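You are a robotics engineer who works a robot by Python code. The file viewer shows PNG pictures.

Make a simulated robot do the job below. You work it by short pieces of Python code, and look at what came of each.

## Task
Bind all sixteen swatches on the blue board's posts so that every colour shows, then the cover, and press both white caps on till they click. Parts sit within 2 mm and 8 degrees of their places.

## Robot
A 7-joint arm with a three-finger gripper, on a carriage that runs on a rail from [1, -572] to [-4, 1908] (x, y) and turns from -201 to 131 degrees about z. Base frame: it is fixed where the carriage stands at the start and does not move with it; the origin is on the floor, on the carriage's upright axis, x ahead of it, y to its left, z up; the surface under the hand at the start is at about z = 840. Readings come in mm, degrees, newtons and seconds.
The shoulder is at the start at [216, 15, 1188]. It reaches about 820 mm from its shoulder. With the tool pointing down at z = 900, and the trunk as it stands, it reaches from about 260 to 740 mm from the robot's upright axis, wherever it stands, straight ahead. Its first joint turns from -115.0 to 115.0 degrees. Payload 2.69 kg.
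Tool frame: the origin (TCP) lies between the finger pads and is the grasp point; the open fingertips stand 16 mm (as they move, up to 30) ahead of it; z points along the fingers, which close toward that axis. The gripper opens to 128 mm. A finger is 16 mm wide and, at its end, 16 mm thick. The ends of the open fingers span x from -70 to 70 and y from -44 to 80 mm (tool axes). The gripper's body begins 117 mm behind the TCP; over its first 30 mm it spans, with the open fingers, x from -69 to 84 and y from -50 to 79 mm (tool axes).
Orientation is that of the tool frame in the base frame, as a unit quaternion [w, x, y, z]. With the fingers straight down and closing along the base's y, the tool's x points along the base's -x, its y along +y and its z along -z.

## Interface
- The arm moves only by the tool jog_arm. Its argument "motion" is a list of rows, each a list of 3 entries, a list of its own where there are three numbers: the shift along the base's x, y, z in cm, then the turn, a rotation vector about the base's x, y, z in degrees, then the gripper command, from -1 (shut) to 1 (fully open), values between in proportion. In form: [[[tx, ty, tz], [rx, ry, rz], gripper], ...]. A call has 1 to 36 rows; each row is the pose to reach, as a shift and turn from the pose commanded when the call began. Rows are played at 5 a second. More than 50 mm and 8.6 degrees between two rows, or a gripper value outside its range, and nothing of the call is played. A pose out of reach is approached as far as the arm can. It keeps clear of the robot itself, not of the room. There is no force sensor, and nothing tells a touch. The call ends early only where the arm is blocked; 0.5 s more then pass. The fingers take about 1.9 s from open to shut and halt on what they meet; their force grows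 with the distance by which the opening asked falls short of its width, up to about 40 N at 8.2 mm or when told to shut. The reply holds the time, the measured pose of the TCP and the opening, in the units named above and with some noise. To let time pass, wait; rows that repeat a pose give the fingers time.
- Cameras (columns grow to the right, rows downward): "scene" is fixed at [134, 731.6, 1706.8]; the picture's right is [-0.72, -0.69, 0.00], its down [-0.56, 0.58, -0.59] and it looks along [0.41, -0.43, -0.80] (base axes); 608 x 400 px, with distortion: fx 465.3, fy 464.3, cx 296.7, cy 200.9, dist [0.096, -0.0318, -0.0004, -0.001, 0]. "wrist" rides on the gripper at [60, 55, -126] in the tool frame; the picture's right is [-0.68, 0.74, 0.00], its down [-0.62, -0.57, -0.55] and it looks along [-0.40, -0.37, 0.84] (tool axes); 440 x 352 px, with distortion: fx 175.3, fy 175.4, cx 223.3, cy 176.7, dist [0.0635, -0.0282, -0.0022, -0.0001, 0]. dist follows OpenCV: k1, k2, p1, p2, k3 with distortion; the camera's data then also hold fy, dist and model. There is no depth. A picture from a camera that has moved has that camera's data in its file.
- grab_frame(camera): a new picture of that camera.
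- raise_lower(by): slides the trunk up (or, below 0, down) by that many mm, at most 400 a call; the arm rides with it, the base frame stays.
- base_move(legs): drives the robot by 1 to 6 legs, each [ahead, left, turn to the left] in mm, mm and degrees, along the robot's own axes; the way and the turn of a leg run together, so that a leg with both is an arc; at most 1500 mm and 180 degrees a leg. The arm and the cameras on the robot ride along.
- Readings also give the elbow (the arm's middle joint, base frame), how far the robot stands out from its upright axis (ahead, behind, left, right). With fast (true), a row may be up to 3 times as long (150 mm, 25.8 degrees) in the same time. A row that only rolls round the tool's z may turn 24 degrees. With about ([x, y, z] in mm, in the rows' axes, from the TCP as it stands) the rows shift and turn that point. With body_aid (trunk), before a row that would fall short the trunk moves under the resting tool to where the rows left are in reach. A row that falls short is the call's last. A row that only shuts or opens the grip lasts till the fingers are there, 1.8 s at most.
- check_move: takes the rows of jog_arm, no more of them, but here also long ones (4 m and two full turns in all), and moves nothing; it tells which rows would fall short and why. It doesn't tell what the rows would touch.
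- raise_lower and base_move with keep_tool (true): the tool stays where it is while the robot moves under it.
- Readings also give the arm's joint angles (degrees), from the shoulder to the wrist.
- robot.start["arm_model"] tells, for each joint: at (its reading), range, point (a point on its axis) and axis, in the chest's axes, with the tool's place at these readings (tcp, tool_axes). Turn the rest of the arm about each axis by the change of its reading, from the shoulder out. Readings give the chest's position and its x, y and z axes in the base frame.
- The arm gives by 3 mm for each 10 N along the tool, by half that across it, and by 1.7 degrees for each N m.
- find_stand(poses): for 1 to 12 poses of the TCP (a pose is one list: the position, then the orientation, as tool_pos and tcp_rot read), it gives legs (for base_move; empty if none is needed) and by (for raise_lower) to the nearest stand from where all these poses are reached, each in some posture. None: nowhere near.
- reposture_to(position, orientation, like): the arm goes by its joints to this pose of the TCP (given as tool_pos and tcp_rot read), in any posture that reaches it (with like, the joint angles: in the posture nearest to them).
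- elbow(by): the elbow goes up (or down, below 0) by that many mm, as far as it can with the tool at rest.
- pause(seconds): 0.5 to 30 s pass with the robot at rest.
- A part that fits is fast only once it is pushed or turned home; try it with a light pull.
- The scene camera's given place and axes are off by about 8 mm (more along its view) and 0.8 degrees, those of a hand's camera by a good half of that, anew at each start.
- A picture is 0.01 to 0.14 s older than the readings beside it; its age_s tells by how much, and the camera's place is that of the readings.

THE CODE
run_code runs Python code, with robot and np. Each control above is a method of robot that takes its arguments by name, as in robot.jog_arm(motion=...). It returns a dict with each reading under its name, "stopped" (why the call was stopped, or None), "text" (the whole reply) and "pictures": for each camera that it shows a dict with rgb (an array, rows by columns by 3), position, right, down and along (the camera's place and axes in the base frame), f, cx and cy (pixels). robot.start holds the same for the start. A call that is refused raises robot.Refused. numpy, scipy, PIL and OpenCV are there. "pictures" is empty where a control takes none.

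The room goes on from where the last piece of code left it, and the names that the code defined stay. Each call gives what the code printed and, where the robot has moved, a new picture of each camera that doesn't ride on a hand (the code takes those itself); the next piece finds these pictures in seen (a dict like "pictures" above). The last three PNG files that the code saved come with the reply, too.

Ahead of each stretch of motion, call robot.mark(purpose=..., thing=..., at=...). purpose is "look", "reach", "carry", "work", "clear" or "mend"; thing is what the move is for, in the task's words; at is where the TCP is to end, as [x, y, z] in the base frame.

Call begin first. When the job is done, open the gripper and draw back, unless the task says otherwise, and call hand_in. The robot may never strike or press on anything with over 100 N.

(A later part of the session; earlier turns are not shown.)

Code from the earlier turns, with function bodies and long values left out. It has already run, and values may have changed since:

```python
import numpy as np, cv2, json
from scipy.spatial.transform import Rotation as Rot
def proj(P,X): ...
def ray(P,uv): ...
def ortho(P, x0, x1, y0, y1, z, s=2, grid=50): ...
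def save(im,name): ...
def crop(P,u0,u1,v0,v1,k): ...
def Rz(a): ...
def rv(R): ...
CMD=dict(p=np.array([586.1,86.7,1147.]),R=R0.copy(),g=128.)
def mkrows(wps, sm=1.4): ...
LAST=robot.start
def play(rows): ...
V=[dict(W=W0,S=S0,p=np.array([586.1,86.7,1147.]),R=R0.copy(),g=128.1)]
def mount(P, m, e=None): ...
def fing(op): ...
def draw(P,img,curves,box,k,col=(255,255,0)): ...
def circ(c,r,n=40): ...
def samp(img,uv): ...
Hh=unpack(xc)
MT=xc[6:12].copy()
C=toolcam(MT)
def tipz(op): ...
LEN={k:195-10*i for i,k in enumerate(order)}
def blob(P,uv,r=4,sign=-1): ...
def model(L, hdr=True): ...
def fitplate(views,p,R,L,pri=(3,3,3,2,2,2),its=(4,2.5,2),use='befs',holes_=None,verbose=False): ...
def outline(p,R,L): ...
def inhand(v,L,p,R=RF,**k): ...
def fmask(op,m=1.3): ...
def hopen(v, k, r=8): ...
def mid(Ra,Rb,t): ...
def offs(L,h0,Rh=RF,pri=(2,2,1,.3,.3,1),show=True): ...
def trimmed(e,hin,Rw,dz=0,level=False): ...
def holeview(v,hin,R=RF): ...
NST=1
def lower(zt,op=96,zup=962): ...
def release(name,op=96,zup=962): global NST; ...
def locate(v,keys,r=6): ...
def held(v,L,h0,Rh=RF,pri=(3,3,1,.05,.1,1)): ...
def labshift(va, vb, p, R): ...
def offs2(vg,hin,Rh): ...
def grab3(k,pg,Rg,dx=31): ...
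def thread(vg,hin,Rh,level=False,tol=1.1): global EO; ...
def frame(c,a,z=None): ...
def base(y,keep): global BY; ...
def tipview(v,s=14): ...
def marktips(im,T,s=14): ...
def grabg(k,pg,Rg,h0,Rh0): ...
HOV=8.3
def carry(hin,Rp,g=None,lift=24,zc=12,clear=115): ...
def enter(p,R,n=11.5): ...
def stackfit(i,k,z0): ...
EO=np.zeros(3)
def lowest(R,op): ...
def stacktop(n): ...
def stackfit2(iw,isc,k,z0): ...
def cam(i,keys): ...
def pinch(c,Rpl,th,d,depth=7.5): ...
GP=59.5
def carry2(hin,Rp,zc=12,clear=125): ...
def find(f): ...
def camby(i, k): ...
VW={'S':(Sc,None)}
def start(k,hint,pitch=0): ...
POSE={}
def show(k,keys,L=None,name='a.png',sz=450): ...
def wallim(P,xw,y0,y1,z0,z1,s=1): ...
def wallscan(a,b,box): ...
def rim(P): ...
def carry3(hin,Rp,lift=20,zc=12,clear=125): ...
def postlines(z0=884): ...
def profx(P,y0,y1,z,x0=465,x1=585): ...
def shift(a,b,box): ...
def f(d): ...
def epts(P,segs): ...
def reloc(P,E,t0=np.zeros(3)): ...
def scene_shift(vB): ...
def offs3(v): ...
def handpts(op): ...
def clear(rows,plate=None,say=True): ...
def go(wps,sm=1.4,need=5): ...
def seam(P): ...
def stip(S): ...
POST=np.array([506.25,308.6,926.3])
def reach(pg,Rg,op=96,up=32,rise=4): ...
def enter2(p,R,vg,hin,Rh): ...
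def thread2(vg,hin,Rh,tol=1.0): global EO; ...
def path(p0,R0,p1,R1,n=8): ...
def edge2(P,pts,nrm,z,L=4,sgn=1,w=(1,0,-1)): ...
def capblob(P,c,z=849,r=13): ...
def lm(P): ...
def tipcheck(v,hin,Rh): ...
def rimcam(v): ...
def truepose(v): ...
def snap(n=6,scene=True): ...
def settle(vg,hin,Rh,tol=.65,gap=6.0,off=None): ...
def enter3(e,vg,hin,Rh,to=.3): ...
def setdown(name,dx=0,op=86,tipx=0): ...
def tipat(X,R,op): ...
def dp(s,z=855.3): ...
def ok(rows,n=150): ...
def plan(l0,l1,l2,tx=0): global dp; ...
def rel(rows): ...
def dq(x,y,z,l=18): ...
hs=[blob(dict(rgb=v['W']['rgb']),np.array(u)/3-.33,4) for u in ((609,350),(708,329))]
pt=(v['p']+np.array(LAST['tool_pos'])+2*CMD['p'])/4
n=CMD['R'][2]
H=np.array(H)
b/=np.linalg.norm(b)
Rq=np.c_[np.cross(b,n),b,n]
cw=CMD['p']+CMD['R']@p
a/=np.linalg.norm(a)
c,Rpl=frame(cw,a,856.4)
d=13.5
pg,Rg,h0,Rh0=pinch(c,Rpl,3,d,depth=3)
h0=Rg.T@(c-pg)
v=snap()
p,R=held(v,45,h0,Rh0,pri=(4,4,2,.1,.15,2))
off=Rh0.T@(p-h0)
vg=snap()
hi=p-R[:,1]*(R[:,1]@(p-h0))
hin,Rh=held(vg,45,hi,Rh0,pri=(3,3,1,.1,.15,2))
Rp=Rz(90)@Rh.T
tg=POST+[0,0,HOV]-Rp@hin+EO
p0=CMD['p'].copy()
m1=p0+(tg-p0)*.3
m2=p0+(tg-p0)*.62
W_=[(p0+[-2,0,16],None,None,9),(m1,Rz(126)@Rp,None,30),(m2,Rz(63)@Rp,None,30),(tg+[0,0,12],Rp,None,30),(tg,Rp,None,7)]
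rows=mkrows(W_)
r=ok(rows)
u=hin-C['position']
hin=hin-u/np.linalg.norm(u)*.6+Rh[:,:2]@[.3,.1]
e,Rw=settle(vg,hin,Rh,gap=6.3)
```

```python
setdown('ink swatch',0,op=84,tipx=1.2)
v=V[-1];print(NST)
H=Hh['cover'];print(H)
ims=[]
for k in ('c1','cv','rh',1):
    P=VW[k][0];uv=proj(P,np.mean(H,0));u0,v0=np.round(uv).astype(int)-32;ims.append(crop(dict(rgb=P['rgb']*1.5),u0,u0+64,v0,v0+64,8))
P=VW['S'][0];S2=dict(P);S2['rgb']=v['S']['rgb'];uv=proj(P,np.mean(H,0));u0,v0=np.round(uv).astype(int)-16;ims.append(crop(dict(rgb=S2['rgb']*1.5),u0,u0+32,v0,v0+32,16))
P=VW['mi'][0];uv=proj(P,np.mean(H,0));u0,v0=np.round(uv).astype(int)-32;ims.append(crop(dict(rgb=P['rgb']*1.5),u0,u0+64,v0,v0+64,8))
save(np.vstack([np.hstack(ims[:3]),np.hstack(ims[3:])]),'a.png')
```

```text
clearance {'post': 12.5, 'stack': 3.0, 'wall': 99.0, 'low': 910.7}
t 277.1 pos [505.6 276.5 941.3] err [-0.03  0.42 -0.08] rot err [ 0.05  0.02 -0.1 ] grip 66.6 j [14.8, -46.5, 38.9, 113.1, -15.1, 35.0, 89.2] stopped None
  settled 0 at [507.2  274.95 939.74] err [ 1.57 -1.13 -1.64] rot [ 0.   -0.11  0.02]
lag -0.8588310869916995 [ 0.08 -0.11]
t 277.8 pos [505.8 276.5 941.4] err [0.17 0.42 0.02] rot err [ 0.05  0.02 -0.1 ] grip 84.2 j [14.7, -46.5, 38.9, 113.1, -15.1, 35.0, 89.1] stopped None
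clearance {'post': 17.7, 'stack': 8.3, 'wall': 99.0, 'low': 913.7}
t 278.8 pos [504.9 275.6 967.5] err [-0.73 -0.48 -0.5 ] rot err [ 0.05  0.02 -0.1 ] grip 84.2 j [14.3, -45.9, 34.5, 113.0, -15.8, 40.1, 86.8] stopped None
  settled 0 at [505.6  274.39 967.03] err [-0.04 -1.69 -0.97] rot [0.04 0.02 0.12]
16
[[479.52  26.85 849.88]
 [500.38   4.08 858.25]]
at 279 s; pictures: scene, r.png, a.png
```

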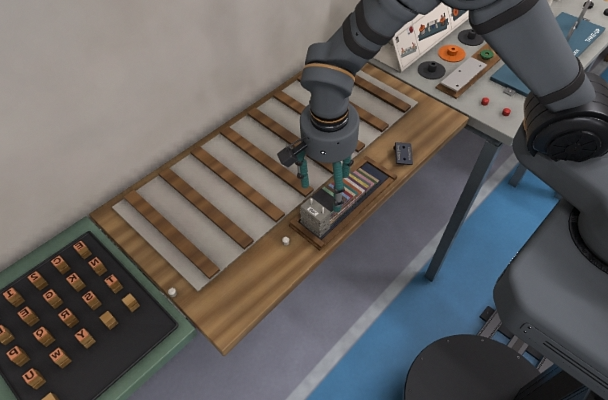

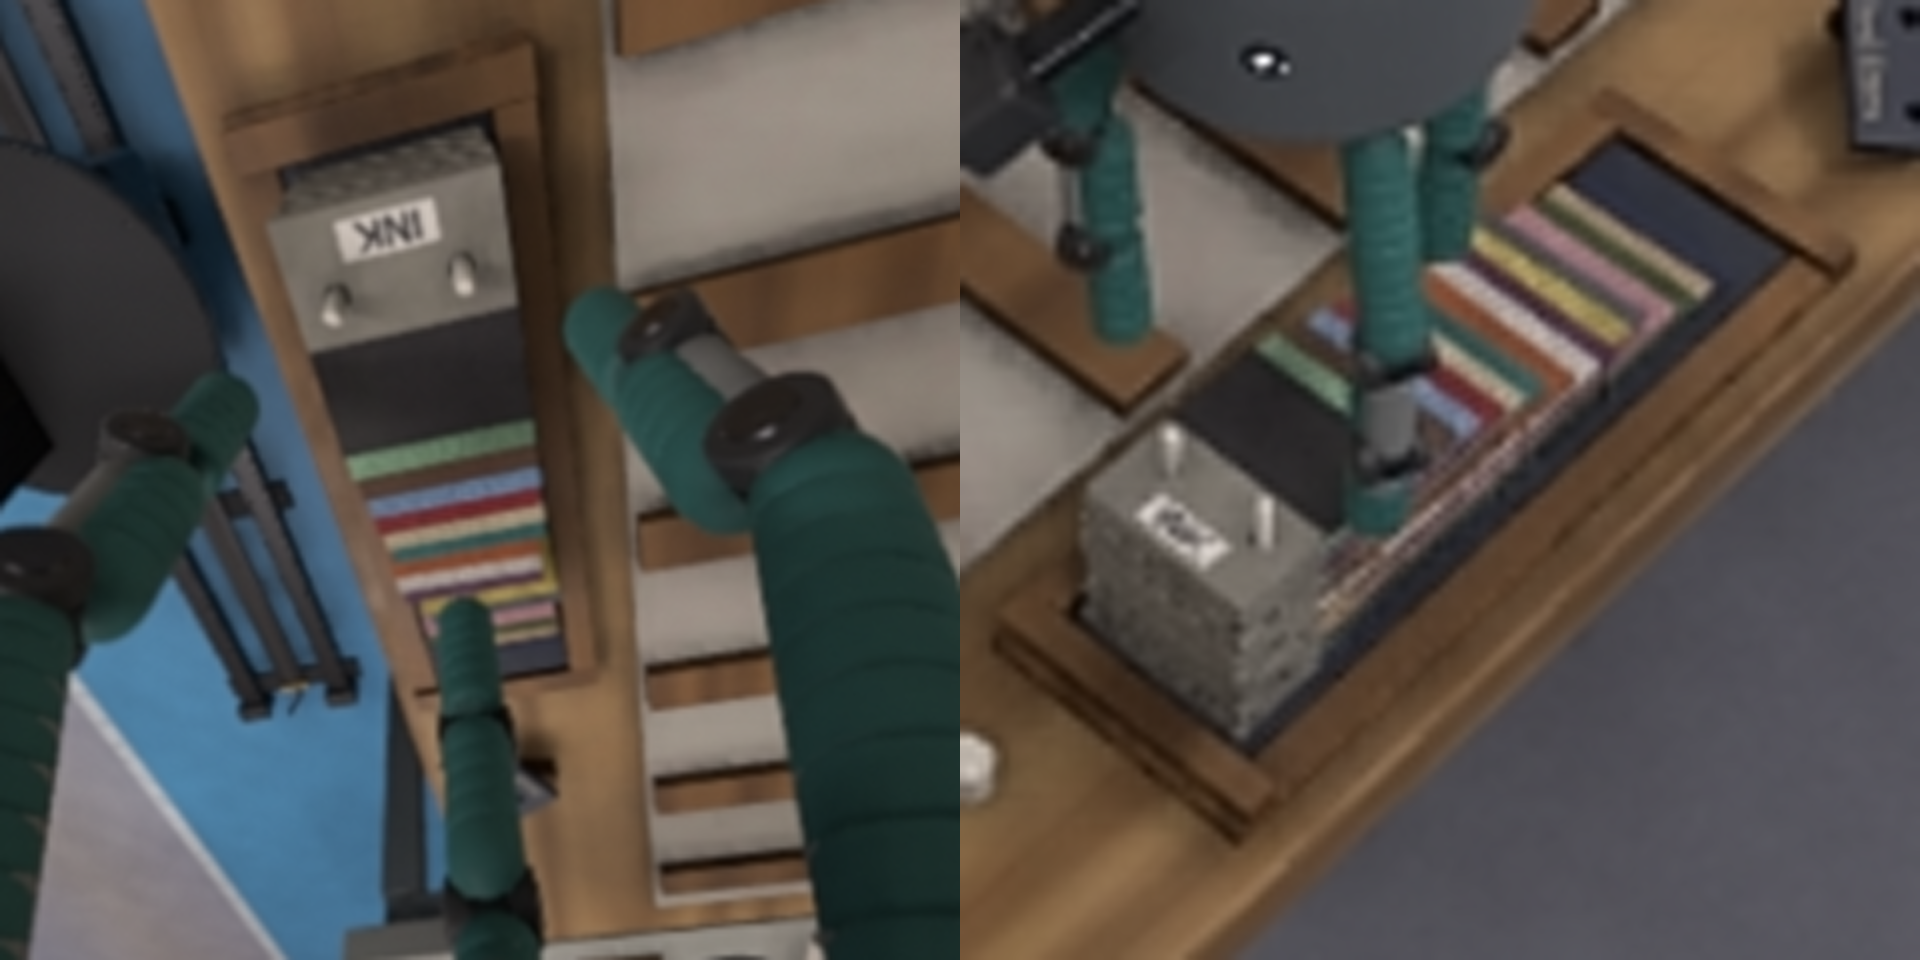

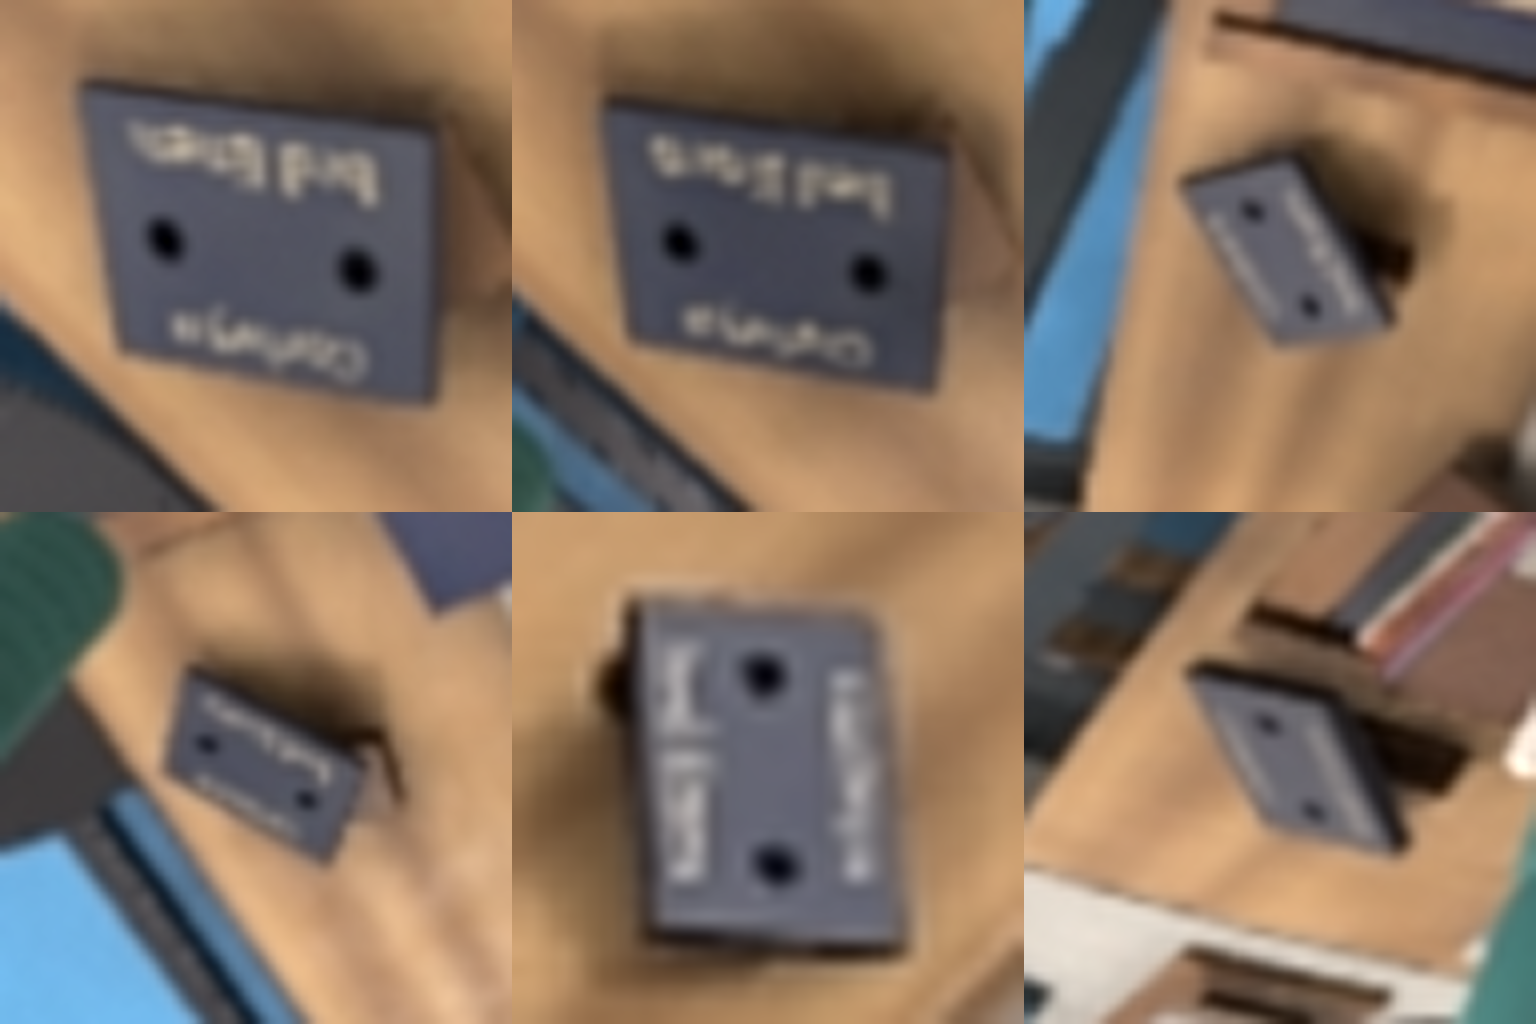

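```python
H=np.array(Hh['cover']);b=H[0]-H[1];b/=np.linalg.norm(b);a=np.array([.73,.68,0.3]);a-=b*(a@b);a/=np.linalg.norm(a);Rc=np.c_[a,b,np.cross(a,b)];print(Rc)
VW['S2']=(S2,None);LEN['cover']=20
vs=[VW[k] for k in ('c1','cv','S2','rh',1,'mi')]
p,R=H.mean(0),Rc
for i in range(2): p,R,info=fitplate(vs,p,R,20,pri=(4,4,4,10,15,8),use='efs',its=(5,3,2))
print(p,R,info);POSE['cover']=(p,R)
print('corners',[(p+R@q).round(1) for q in np.array([[20,28,0],[20,-28,0],[-20,-28,0],[-20,28,0]])])
save(np.vstack([show('cover',['c1','cv','S2']),show('cover',['rh',1,'mi'])]),'a.png')
save(np.hstack([ortho(VW[k][0],450,560,-50,60,851,6,10) for k in ('c1','cv')]+[ortho(VW[1][0],450,560,-50,60,851,6,10)]),'b.png')
```

```text
[[ 0.66 -0.65 -0.38]
 [ 0.7   0.71 -0.  ]
 [ 0.27 -0.26  0.93]]
[489.94  14.55 854.57] [[ 0.69 -0.64 -0.34]
 [ 0.68  0.73  0.01]
 [ 0.24 -0.24  0.94]] {'e': (25, 0.87), 'f': (150, 0.27), 's': (144, 0.16)}
corners [array([485.9,  48.7, 852.8]), array([521.7,   7.7, 866. ]), array([494. , -19.6, 856.4]), array([458.2,  21.4, 843.2])]
at 279 s; pictures: a.png, b.png
```

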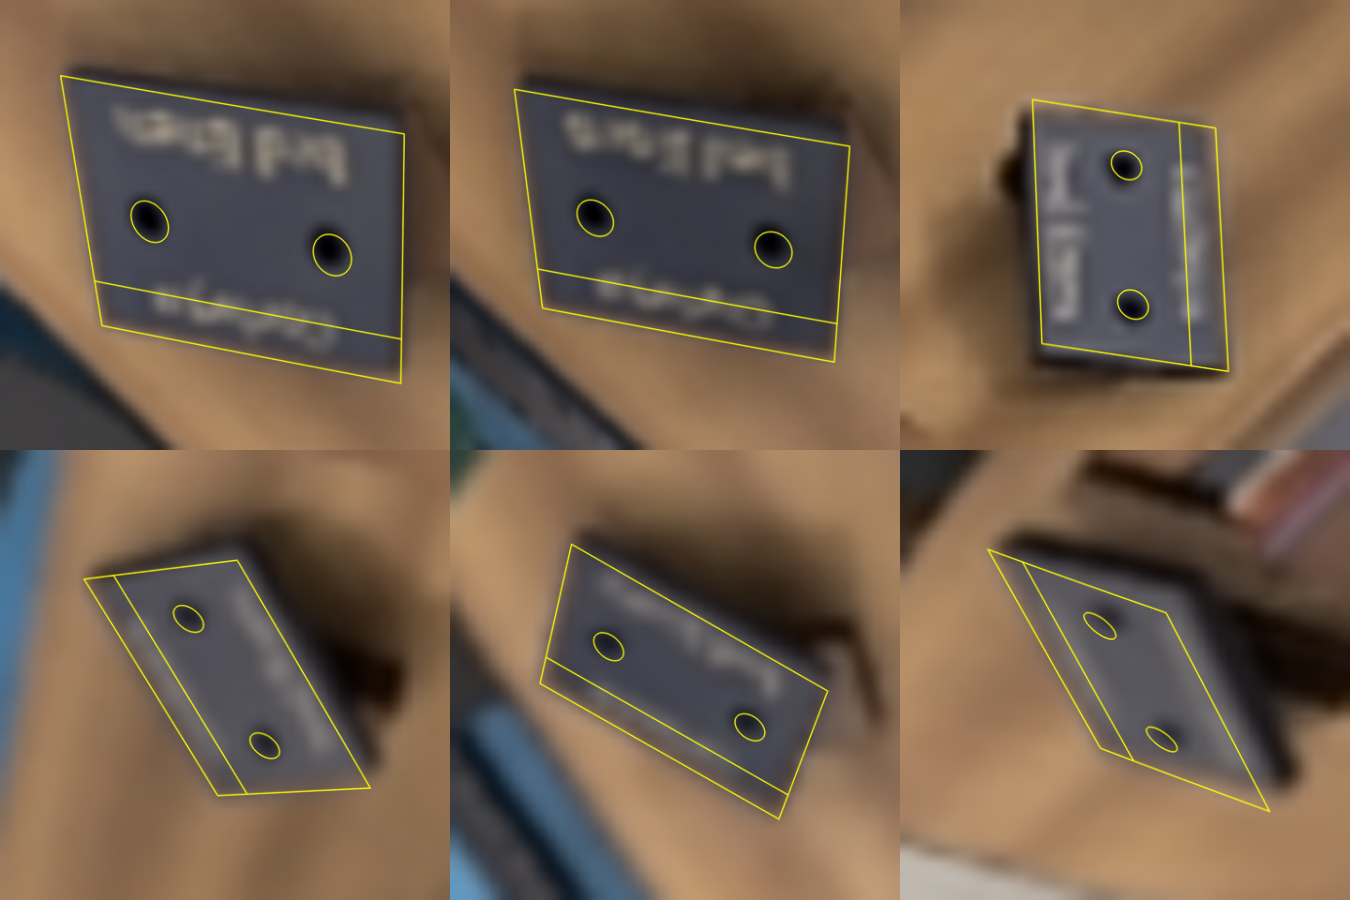

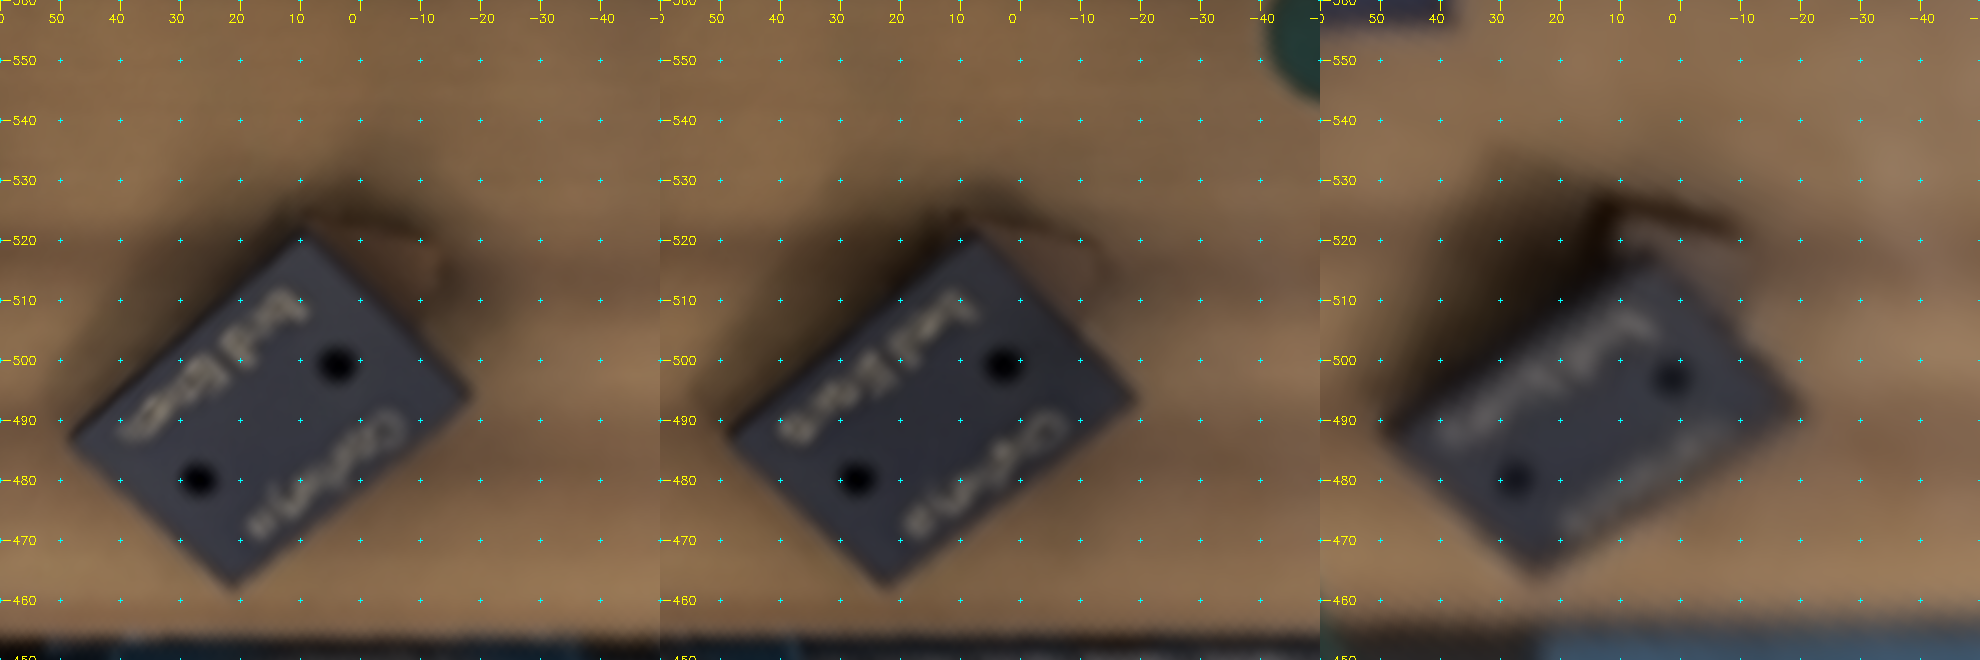

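```python
order=['navy','sand','moss','rose','slate','yellow','plum','chalk','rust','teal','cream','red','sky','brown','mint','ink']
def fan(P,ks=order,s=8):
    rows=[]
    for k in ks:
        i=order.index(k);y0=POST[1]-LEN[k]
        X=np.stack(np.broadcast_arrays(np.arange(466,547,1/s)[None,:],np.arange(y0+7,y0-.5,-1/s)[:,None],stacktop(i+1)),-1)
        im=np.clip(samp(P['rgb'],proj(P,X))*1.5,0,255).astype(np.uint8).copy()
        for x in (POST[0]-28,POST[0]+28): cv2.line(im,(int((x-466)*s),0),(int((x-466)*s),18),(255,255,0),1)
        rows.append(im);rows.append(np.zeros((2,im.shape[1],3),np.uint8))
    return np.vstack(rows[::-1])
Pa=rimcam(V[-1])
save(np.hstack([fan(Pa),fan(VW['rr'][0]),fan(S2)]),'a.png')
```

```text
marks x [-0.86 -0.47 -0.53   nan] y [-0.97   nan]
at 279 s; pictures: a.png
```

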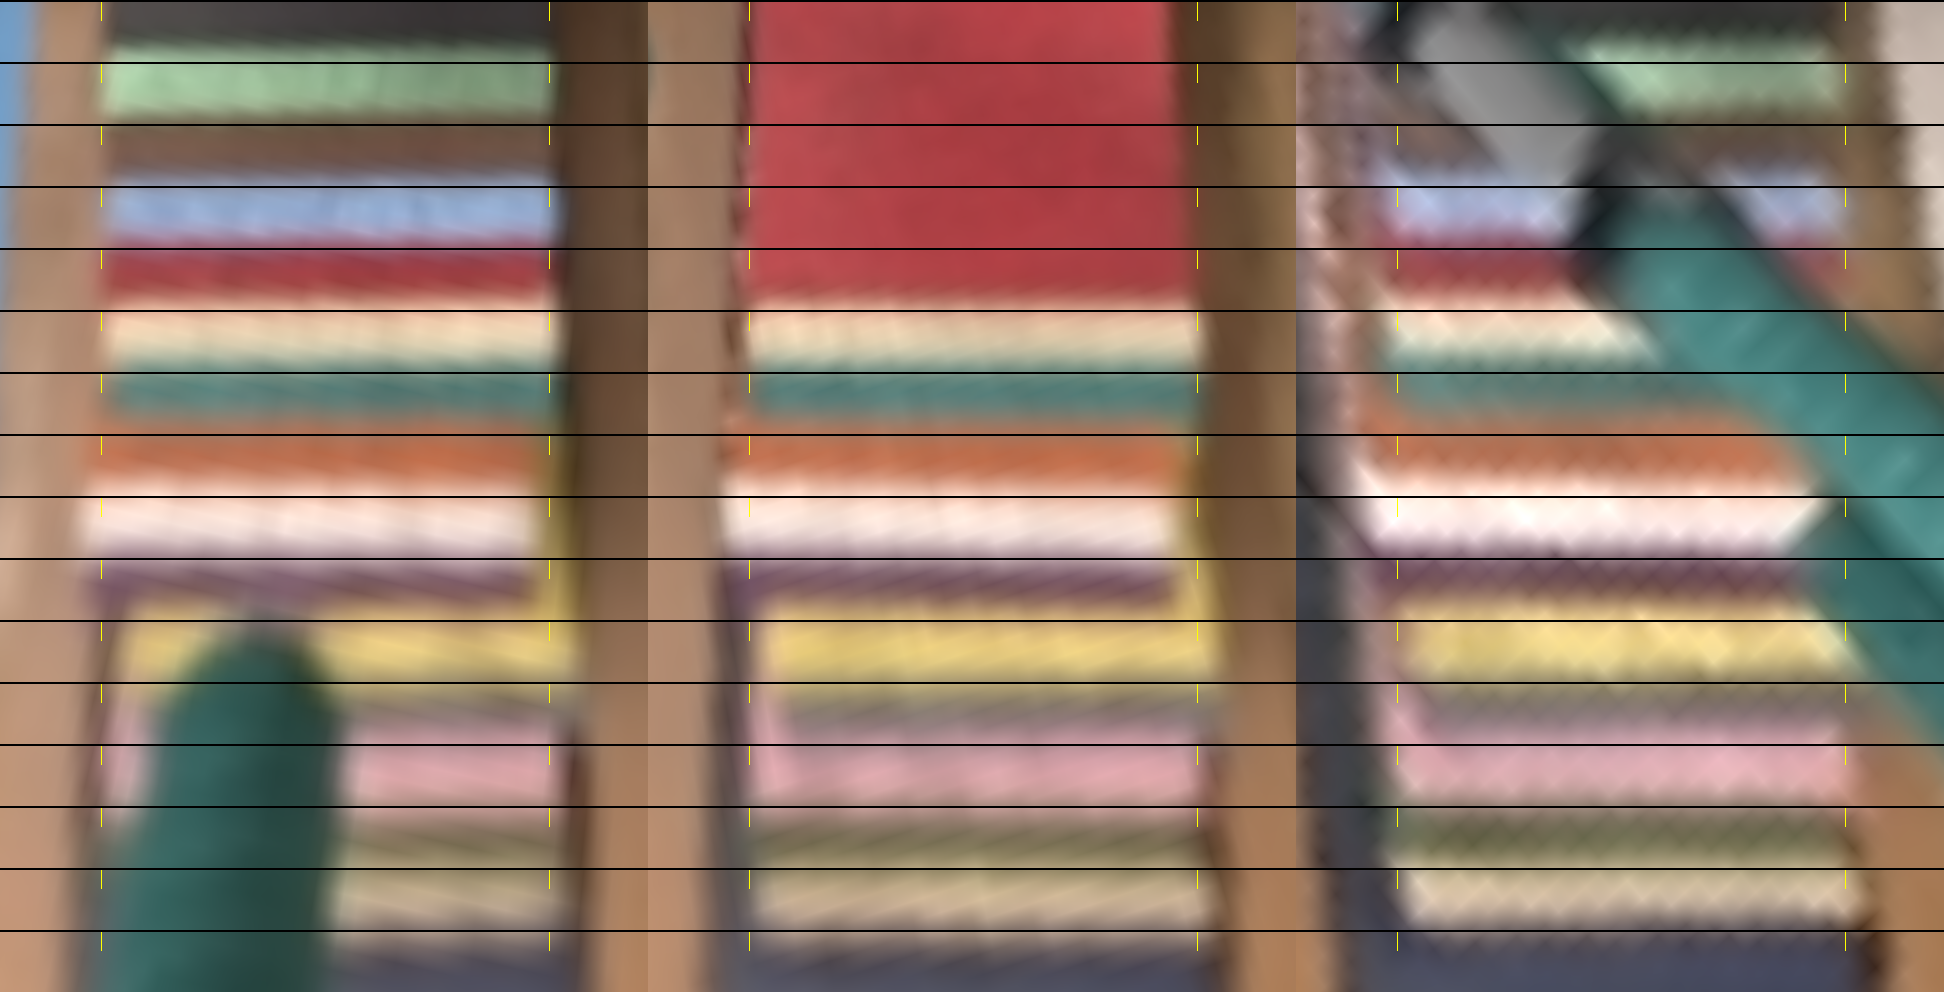

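```python
def rims(P,y0=150,y1=190):
    ln=lambda x:np.c_[np.full(24,x),np.linspace(y0,y1,24)]
    return np.r_[540+edge2(P,ln(540),[1,0],852),473+edge2(P,ln(473),[1,0],847.8,sgn=-1),552+edge2(P,ln(552),[1,0],852,sgn=-1)]
for y0,y1 in ((102,118),(120,150),(150,190)): print(y0,rims(Pa,y0,y1),rims(VW['rr'][0],y0,y1))
c,Rpl=frame([506.4,203,0],np.array([0,1,0.]),880)
pg,Rg,h0,Rh0=pinch(c,Rpl,12,0,depth=17);pg[2]=860.5-lowest(Rg,67)
for op in (84,67): print(op,[(pg+Rg@np.r_[f,tipz(op)]).round(1) for f in fing(op)])
W_=[(pg+[0,22,52],Rg,84,24),(pg+[0,2,14],Rg,82,20),(pg,Rg,80,10)]
rows=mkrows(W_);print(ok(rows));c_=clear(rows);assert c_['stack']>3
robot.mark(purpose='mend',thing='stack of swatches',at=[round(x) for x in pg])
go(W_);v=snap();P=mount(v['W'],MT)
for y0,y1 in ((102,118),(120,150),(150,190)): print(y0,rims(P,y0,y1))
save(np.hstack([fan(Pa),fan(P)]),'a.png');save(crop(v['W'],100,360,0,260,4),'b.png')
```

```text
102 [539.63 474.51 552.06] [538.69 473.15 550.55]
120 [541.13 472.18 551.65] [540.48 472.2  550.82]
150 [542.96 471.91 551.02] [536.77 474.97    nan]
84 [array([549.7, 203.9, 863.3]), array([463.1, 203.9, 863.3]), array([506.4, 130.6, 878.9])]
67 [array([542.3, 199.3, 862.2]), array([470.5, 199.3, 862.2]), array([506.4, 138.4, 875.1])]
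every row is in reach
clearance {'post': 21.3, 'stack': 4.3, 'wall': 99.0, 'low': 861.2}
clearance {'post': 21.3, 'stack': 4.3, 'wall': 99.0, 'low': 861.2}
t 281.0 pos [507.  184.7 893.6] err [ 0.6  -0.34 -1.09] rot err [-0.04  0.05  0.  ] grip 80.4 j [20.0, -45.9, 46.4, 116.5, -33.4, 28.7, 103.7] stopped None
  settled 0 at [508.29 183.39 894.12] err [ 1.89 -1.64 -0.57] rot [ 0.01 -0.04  0.05]
102 [540.19 474.15 552.64]
120 [541.63 471.59 552.76]
150 [542.36 470.43 550.91]
at 281 s; pictures: scene, a.png, b.png
```

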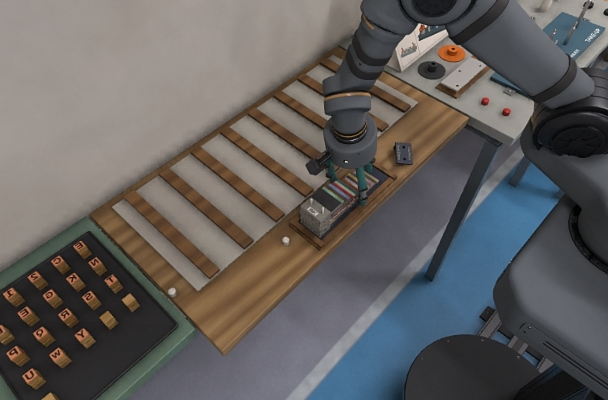

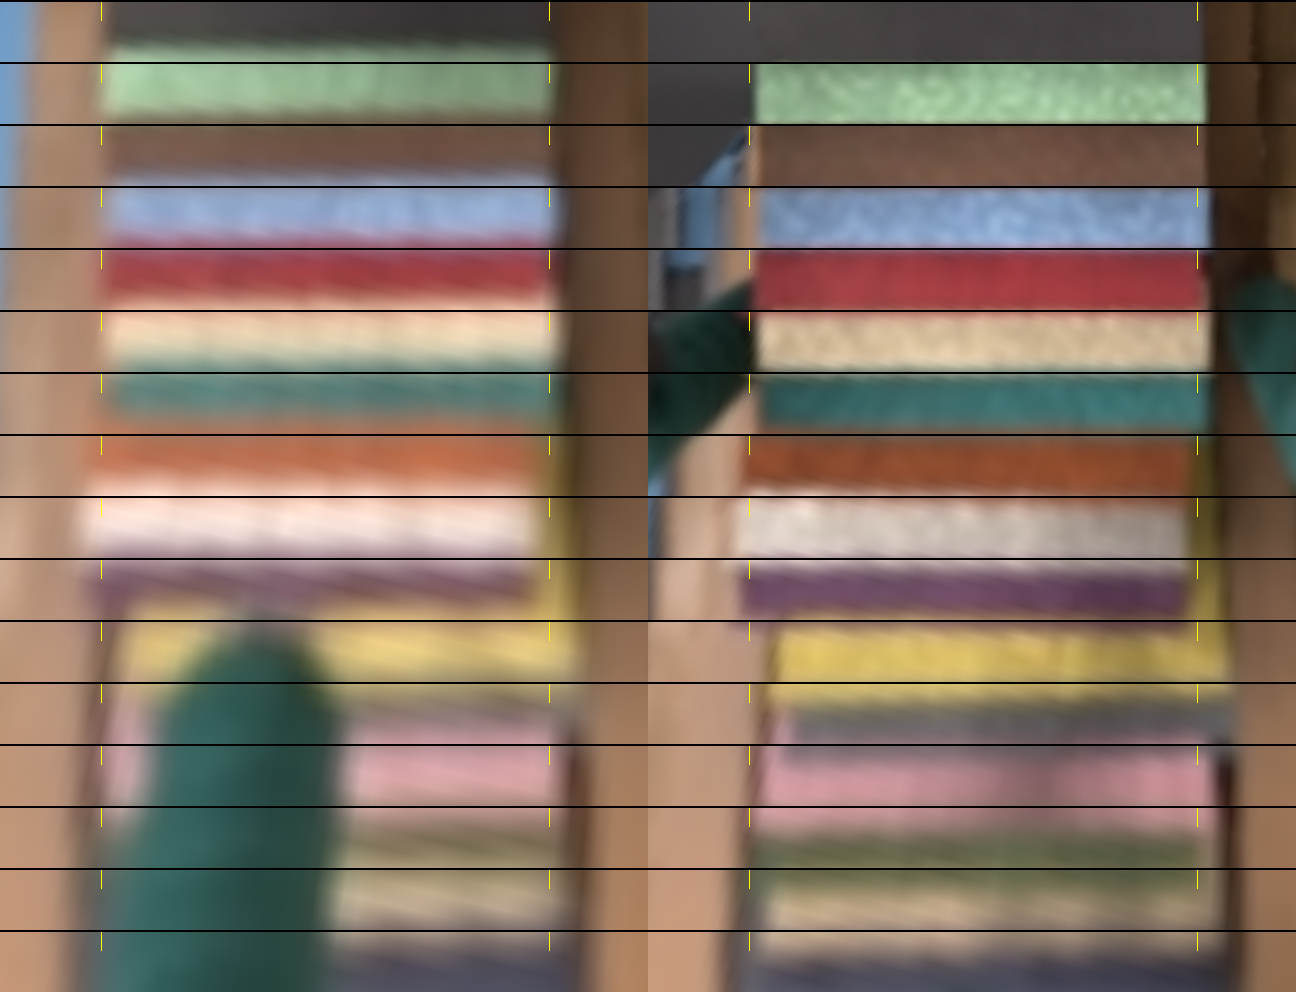

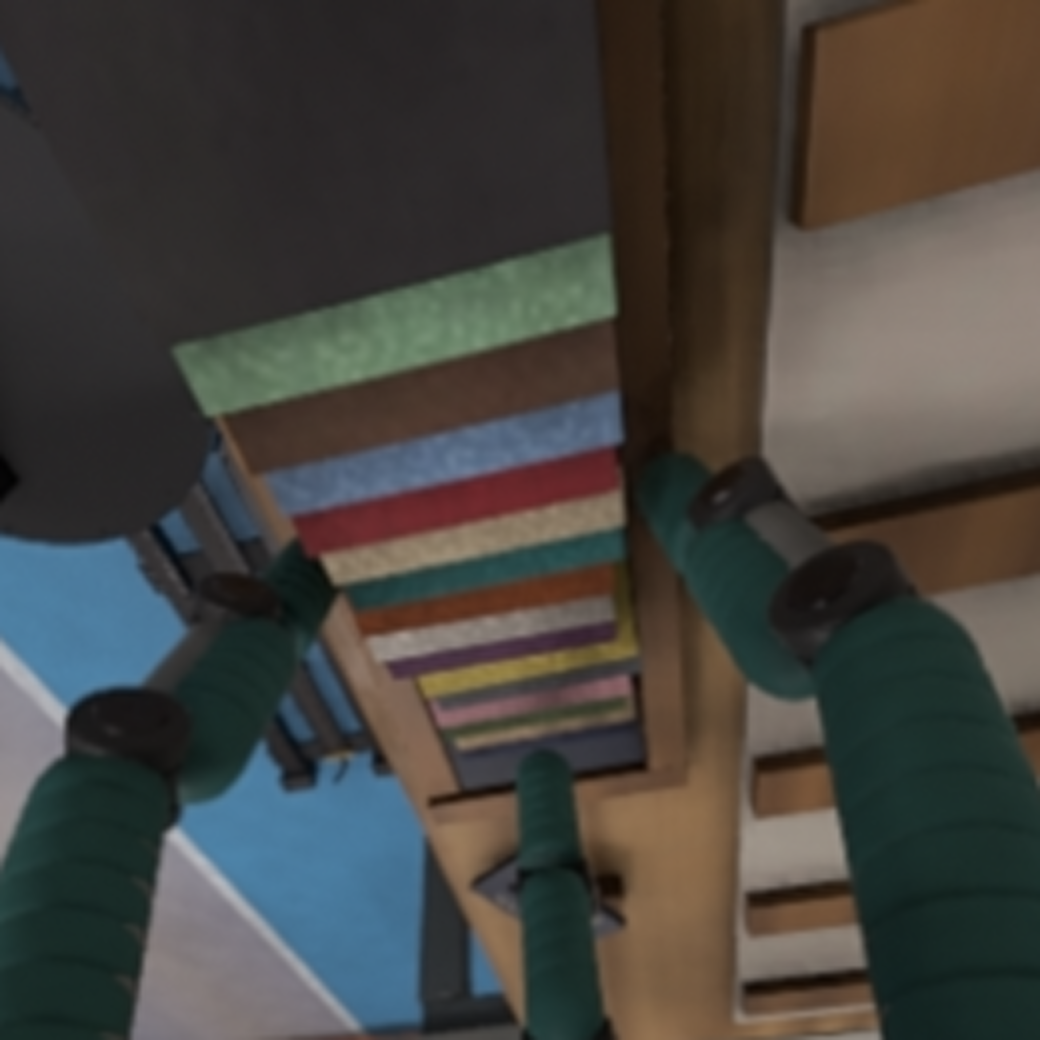

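```python
q=pg+[-.6,0,0];play([(q,Rg,73),(q,Rg,64)]);v=snap();P=mount(v['W'],MT)
save(np.hstack([fan(Pa),fan(P)]),'a.png');save(crop(v['W'],100,360,0,260,4),'b.png')
```

```text
t 281.9 pos [506.8 185.  893.9] err [ 1.   -0.04 -0.79] rot err [ 0.17 -0.05  0.07] grip 66.9 j [20.1, -45.9, 46.4, 116.6, -33.4, 28.6, 103.6] stopped None
  settled 0 at [508.16 183.71 894.4 ] err [ 2.36 -1.33 -0.29] rot [ 0.07 -0.07  0.05]
at 282 s; pictures: scene, a.png, b.png
```

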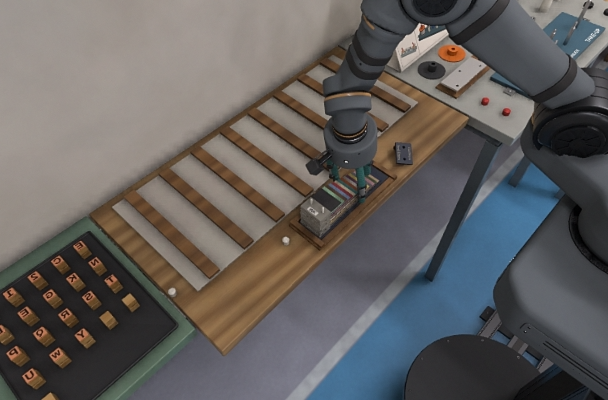

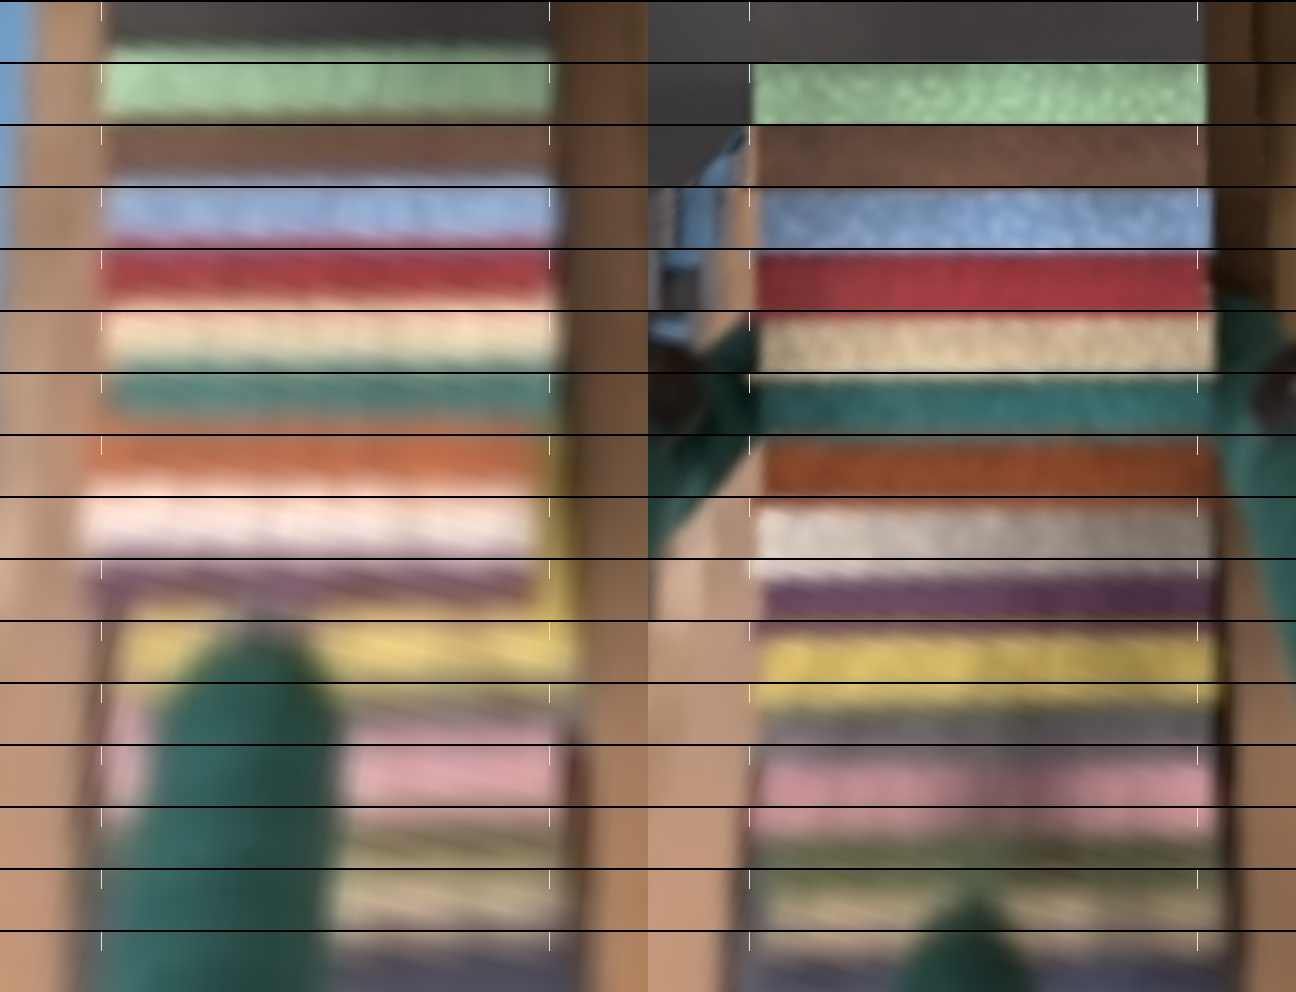

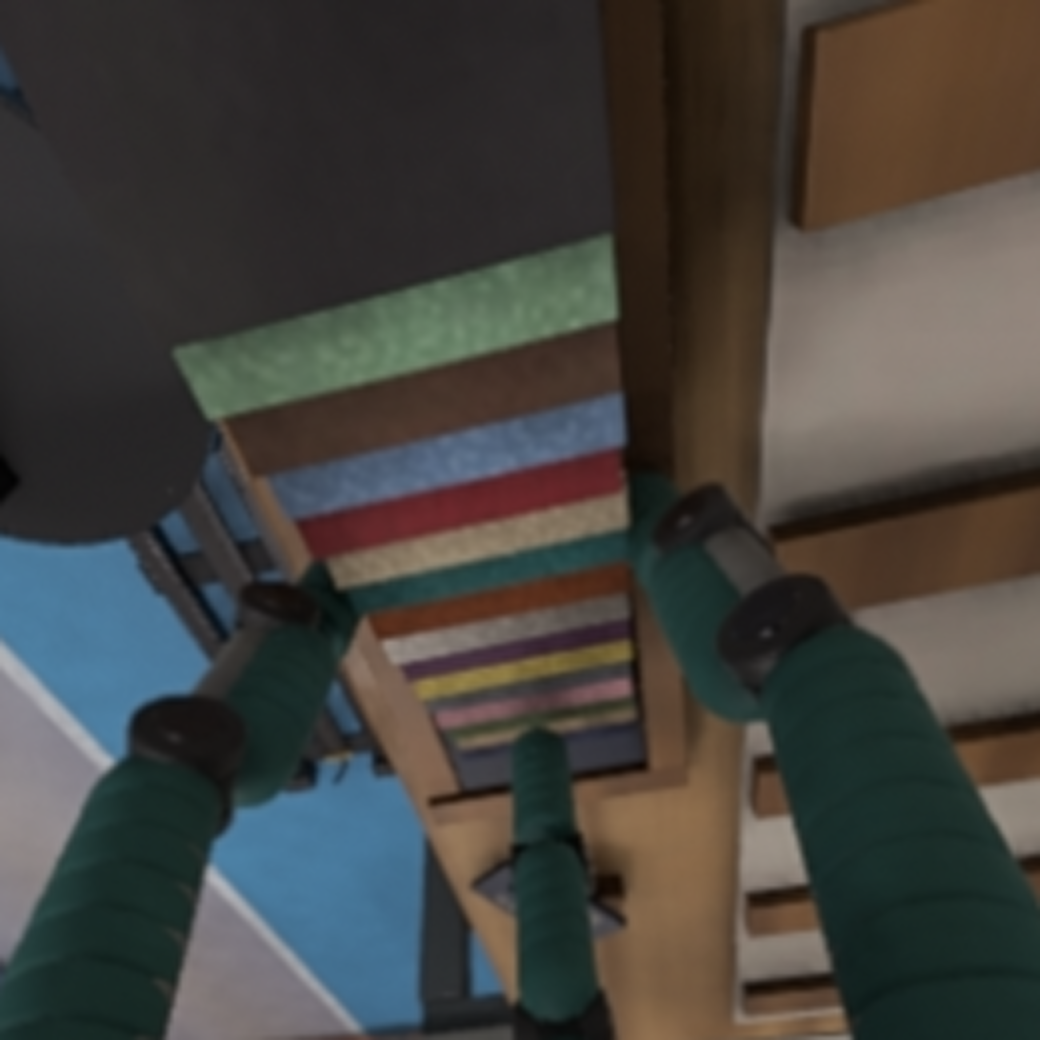

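```python
ps,Rs=POSE['cover'];ps=ps-[0,0,.6];d=0
pg,Rg,h0,Rh0=pinch(ps,Rs,11,d,depth=5)
lo=lambda op,pp:[(circ(np.r_[f,tipz(op)],8)@Rg.T+pp)[:,2].min() for f in fing(op)]
print('tool z',Rg[:,2],'closed',np.round(lo(67,pg),1),'open',np.round(lo(80,pg),1))
for op in (80,67): print(op,[(pg+Rg@np.r_[f,tipz(op)]).round(1) for f in fing(op)])
p0=CMD['p'].copy();R0=CMD['R'].copy();h=pg-Rg[:,2]*34
Rp=Rz(90)@Rh0.T;tg=POST+[0,0,HOV]-Rp@h0+EO
def wayto(tx,ty):
    m=p0+(h-p0)*.5;m[2]=935;Rm=Rot.from_rotvec(np.radians([tx,ty,0])).as_matrix()@mid(R0,Rg,.5)
    return [(p0+[0,-8,36],R0,84,18),(m,Rm,82,30),(h,Rg,80,30),(pg,Rg,80,12)]
back=[(pg-Rg[:,2]*20,Rg,67),(pg+(tg-pg)*.25+[0,0,40],mid(Rg,Rp,.25),67),(pg+(tg-pg)*.5+[0,0,45],mid(Rg,Rp,.5),67),(pg+(tg-pg)*.75+[0,0,30],mid(Rg,Rp,.75),67),(tg+[0,0,12],Rp,67),(tg,Rp,67)]
for tx,ty in ((0,0),(0,6),(-6,0),(6,0),(0,-6)):
    rows=mkrows(wayto(tx,ty));print(tx,ty,len(rows),ok(rows),'|',ok(rows+back))
clear(mkrows(wayto(0,0)))
```

```text
tool z [ 0.2  -0.14 -0.97] closed [855.5 838.6 843.6] open [858.5 838.9 844.6]
80 [array([519.6, -14.2, 860.4]), array([466.5,  46.6, 840.8]), array([439.5, -31.8, 846.6])]
67 [array([513.9, -12.5, 857.5]), array([467.9,  40.1, 840.6]), array([444.7, -27.7, 845.5])]
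0 0 13 every row is in reach | every row is in reach
0 6 13 every row is in reach | every row is in reach
-6 0 13 every row is in reach | every row is in reach
6 0 13 every row is in reach | every row is in reach
0 -6 13 every row is in reach | every row is in reach
clearance {'post': 61.8, 'stack': 0.0, 'wall': 99.0, 'low': 839.0}
at 282 s; pictures: scene
```

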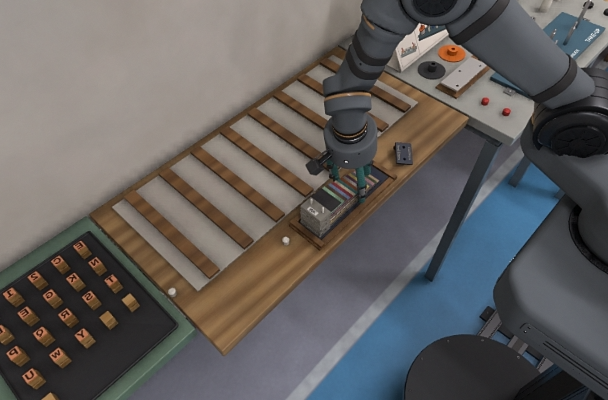

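```python
pg,Rg,h0,Rh0=pinch(ps,Rs,11,d,depth=4.1);h=pg-Rg[:,2]*34
robot.mark(purpose='clear',thing='stack of swatches',at=[round(x) for x in p0+[0,-8,36]])
play([(p0,R0,80)])
robot.mark(purpose='reach',thing='cover',at=[round(x) for x in pg])
go(wayto(0,0));v=snap()
def heldc(v,h0,Rh,pri):
    P=dict(C);P['rgb']=v['W']['rgb'];M=fmask(v['g'])
    p,R,info=fitplate([(P,M)],h0,Rh,20,pri=pri,its=(6,3),use='efs')
    hh=[(P,s,blob(P,proj(P,p+R@[0,16*s,0]),7)) for s in (1,-1)];hh=[h for h in hh if np.isfinite(h[2]).all()]
    hb=[np.linalg.solve(np.c_[R[:,:2],-ray(P,h[2])[0]],P['position']-p+R[:,2]*.6)[:2] for h in hh]
    print('held',p,rv(Rh.T@R),info,'holes',np.ravel(hb));return p,R
p,R=heldc(v,h0,Rh0,(4,4,2,1,1,2));print('off',Rh0.T@(p-h0))
save(draw(C,v['W']['rgb']*1.3,outline(p,R,20),(0,440,0,352),3),'a.png')
save(draw(C,v['W']['rgb']*1.6,outline(p,R,20),(165,285,80,180),10),'b.png')
```

```text
t 282.7 pos [506.8 184.9 893.9] err [ 1.   -0.14 -0.79] rot err [ 0.17 -0.05  0.07] grip 80.5 j [20.1, -45.9, 46.4, 116.6, -33.4, 28.6, 103.7] stopped None
clearance {'post': 61.8, 'stack': 3.8, 'wall': 99.0, 'low': 839.8}
t 285.8 pos [469.4   3.8 876.5] err [-0.2  -0.3  -0.24] rot err [ 0.37  0.12 -0.19] grip 80.1 j [89.0, -96.8, 51.4, 110.0, -51.4, 14.4, 159.7] stopped None
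  settled 0 at [469.75   3.56 876.7 ] err [ 0.15 -0.54 -0.04] rot [ 0.26  0.13 -0.19]
held [19.04 10.4  24.58] [-2.11  3.79  2.24] {'f': (25, 0.07), 's': (28, 0.13)} holes [ -0.48  16.16  -0.53 -16.08]
off [ 0.89  0.52 -0.08]
at 286 s; pictures: scene, a.png, b.png
```

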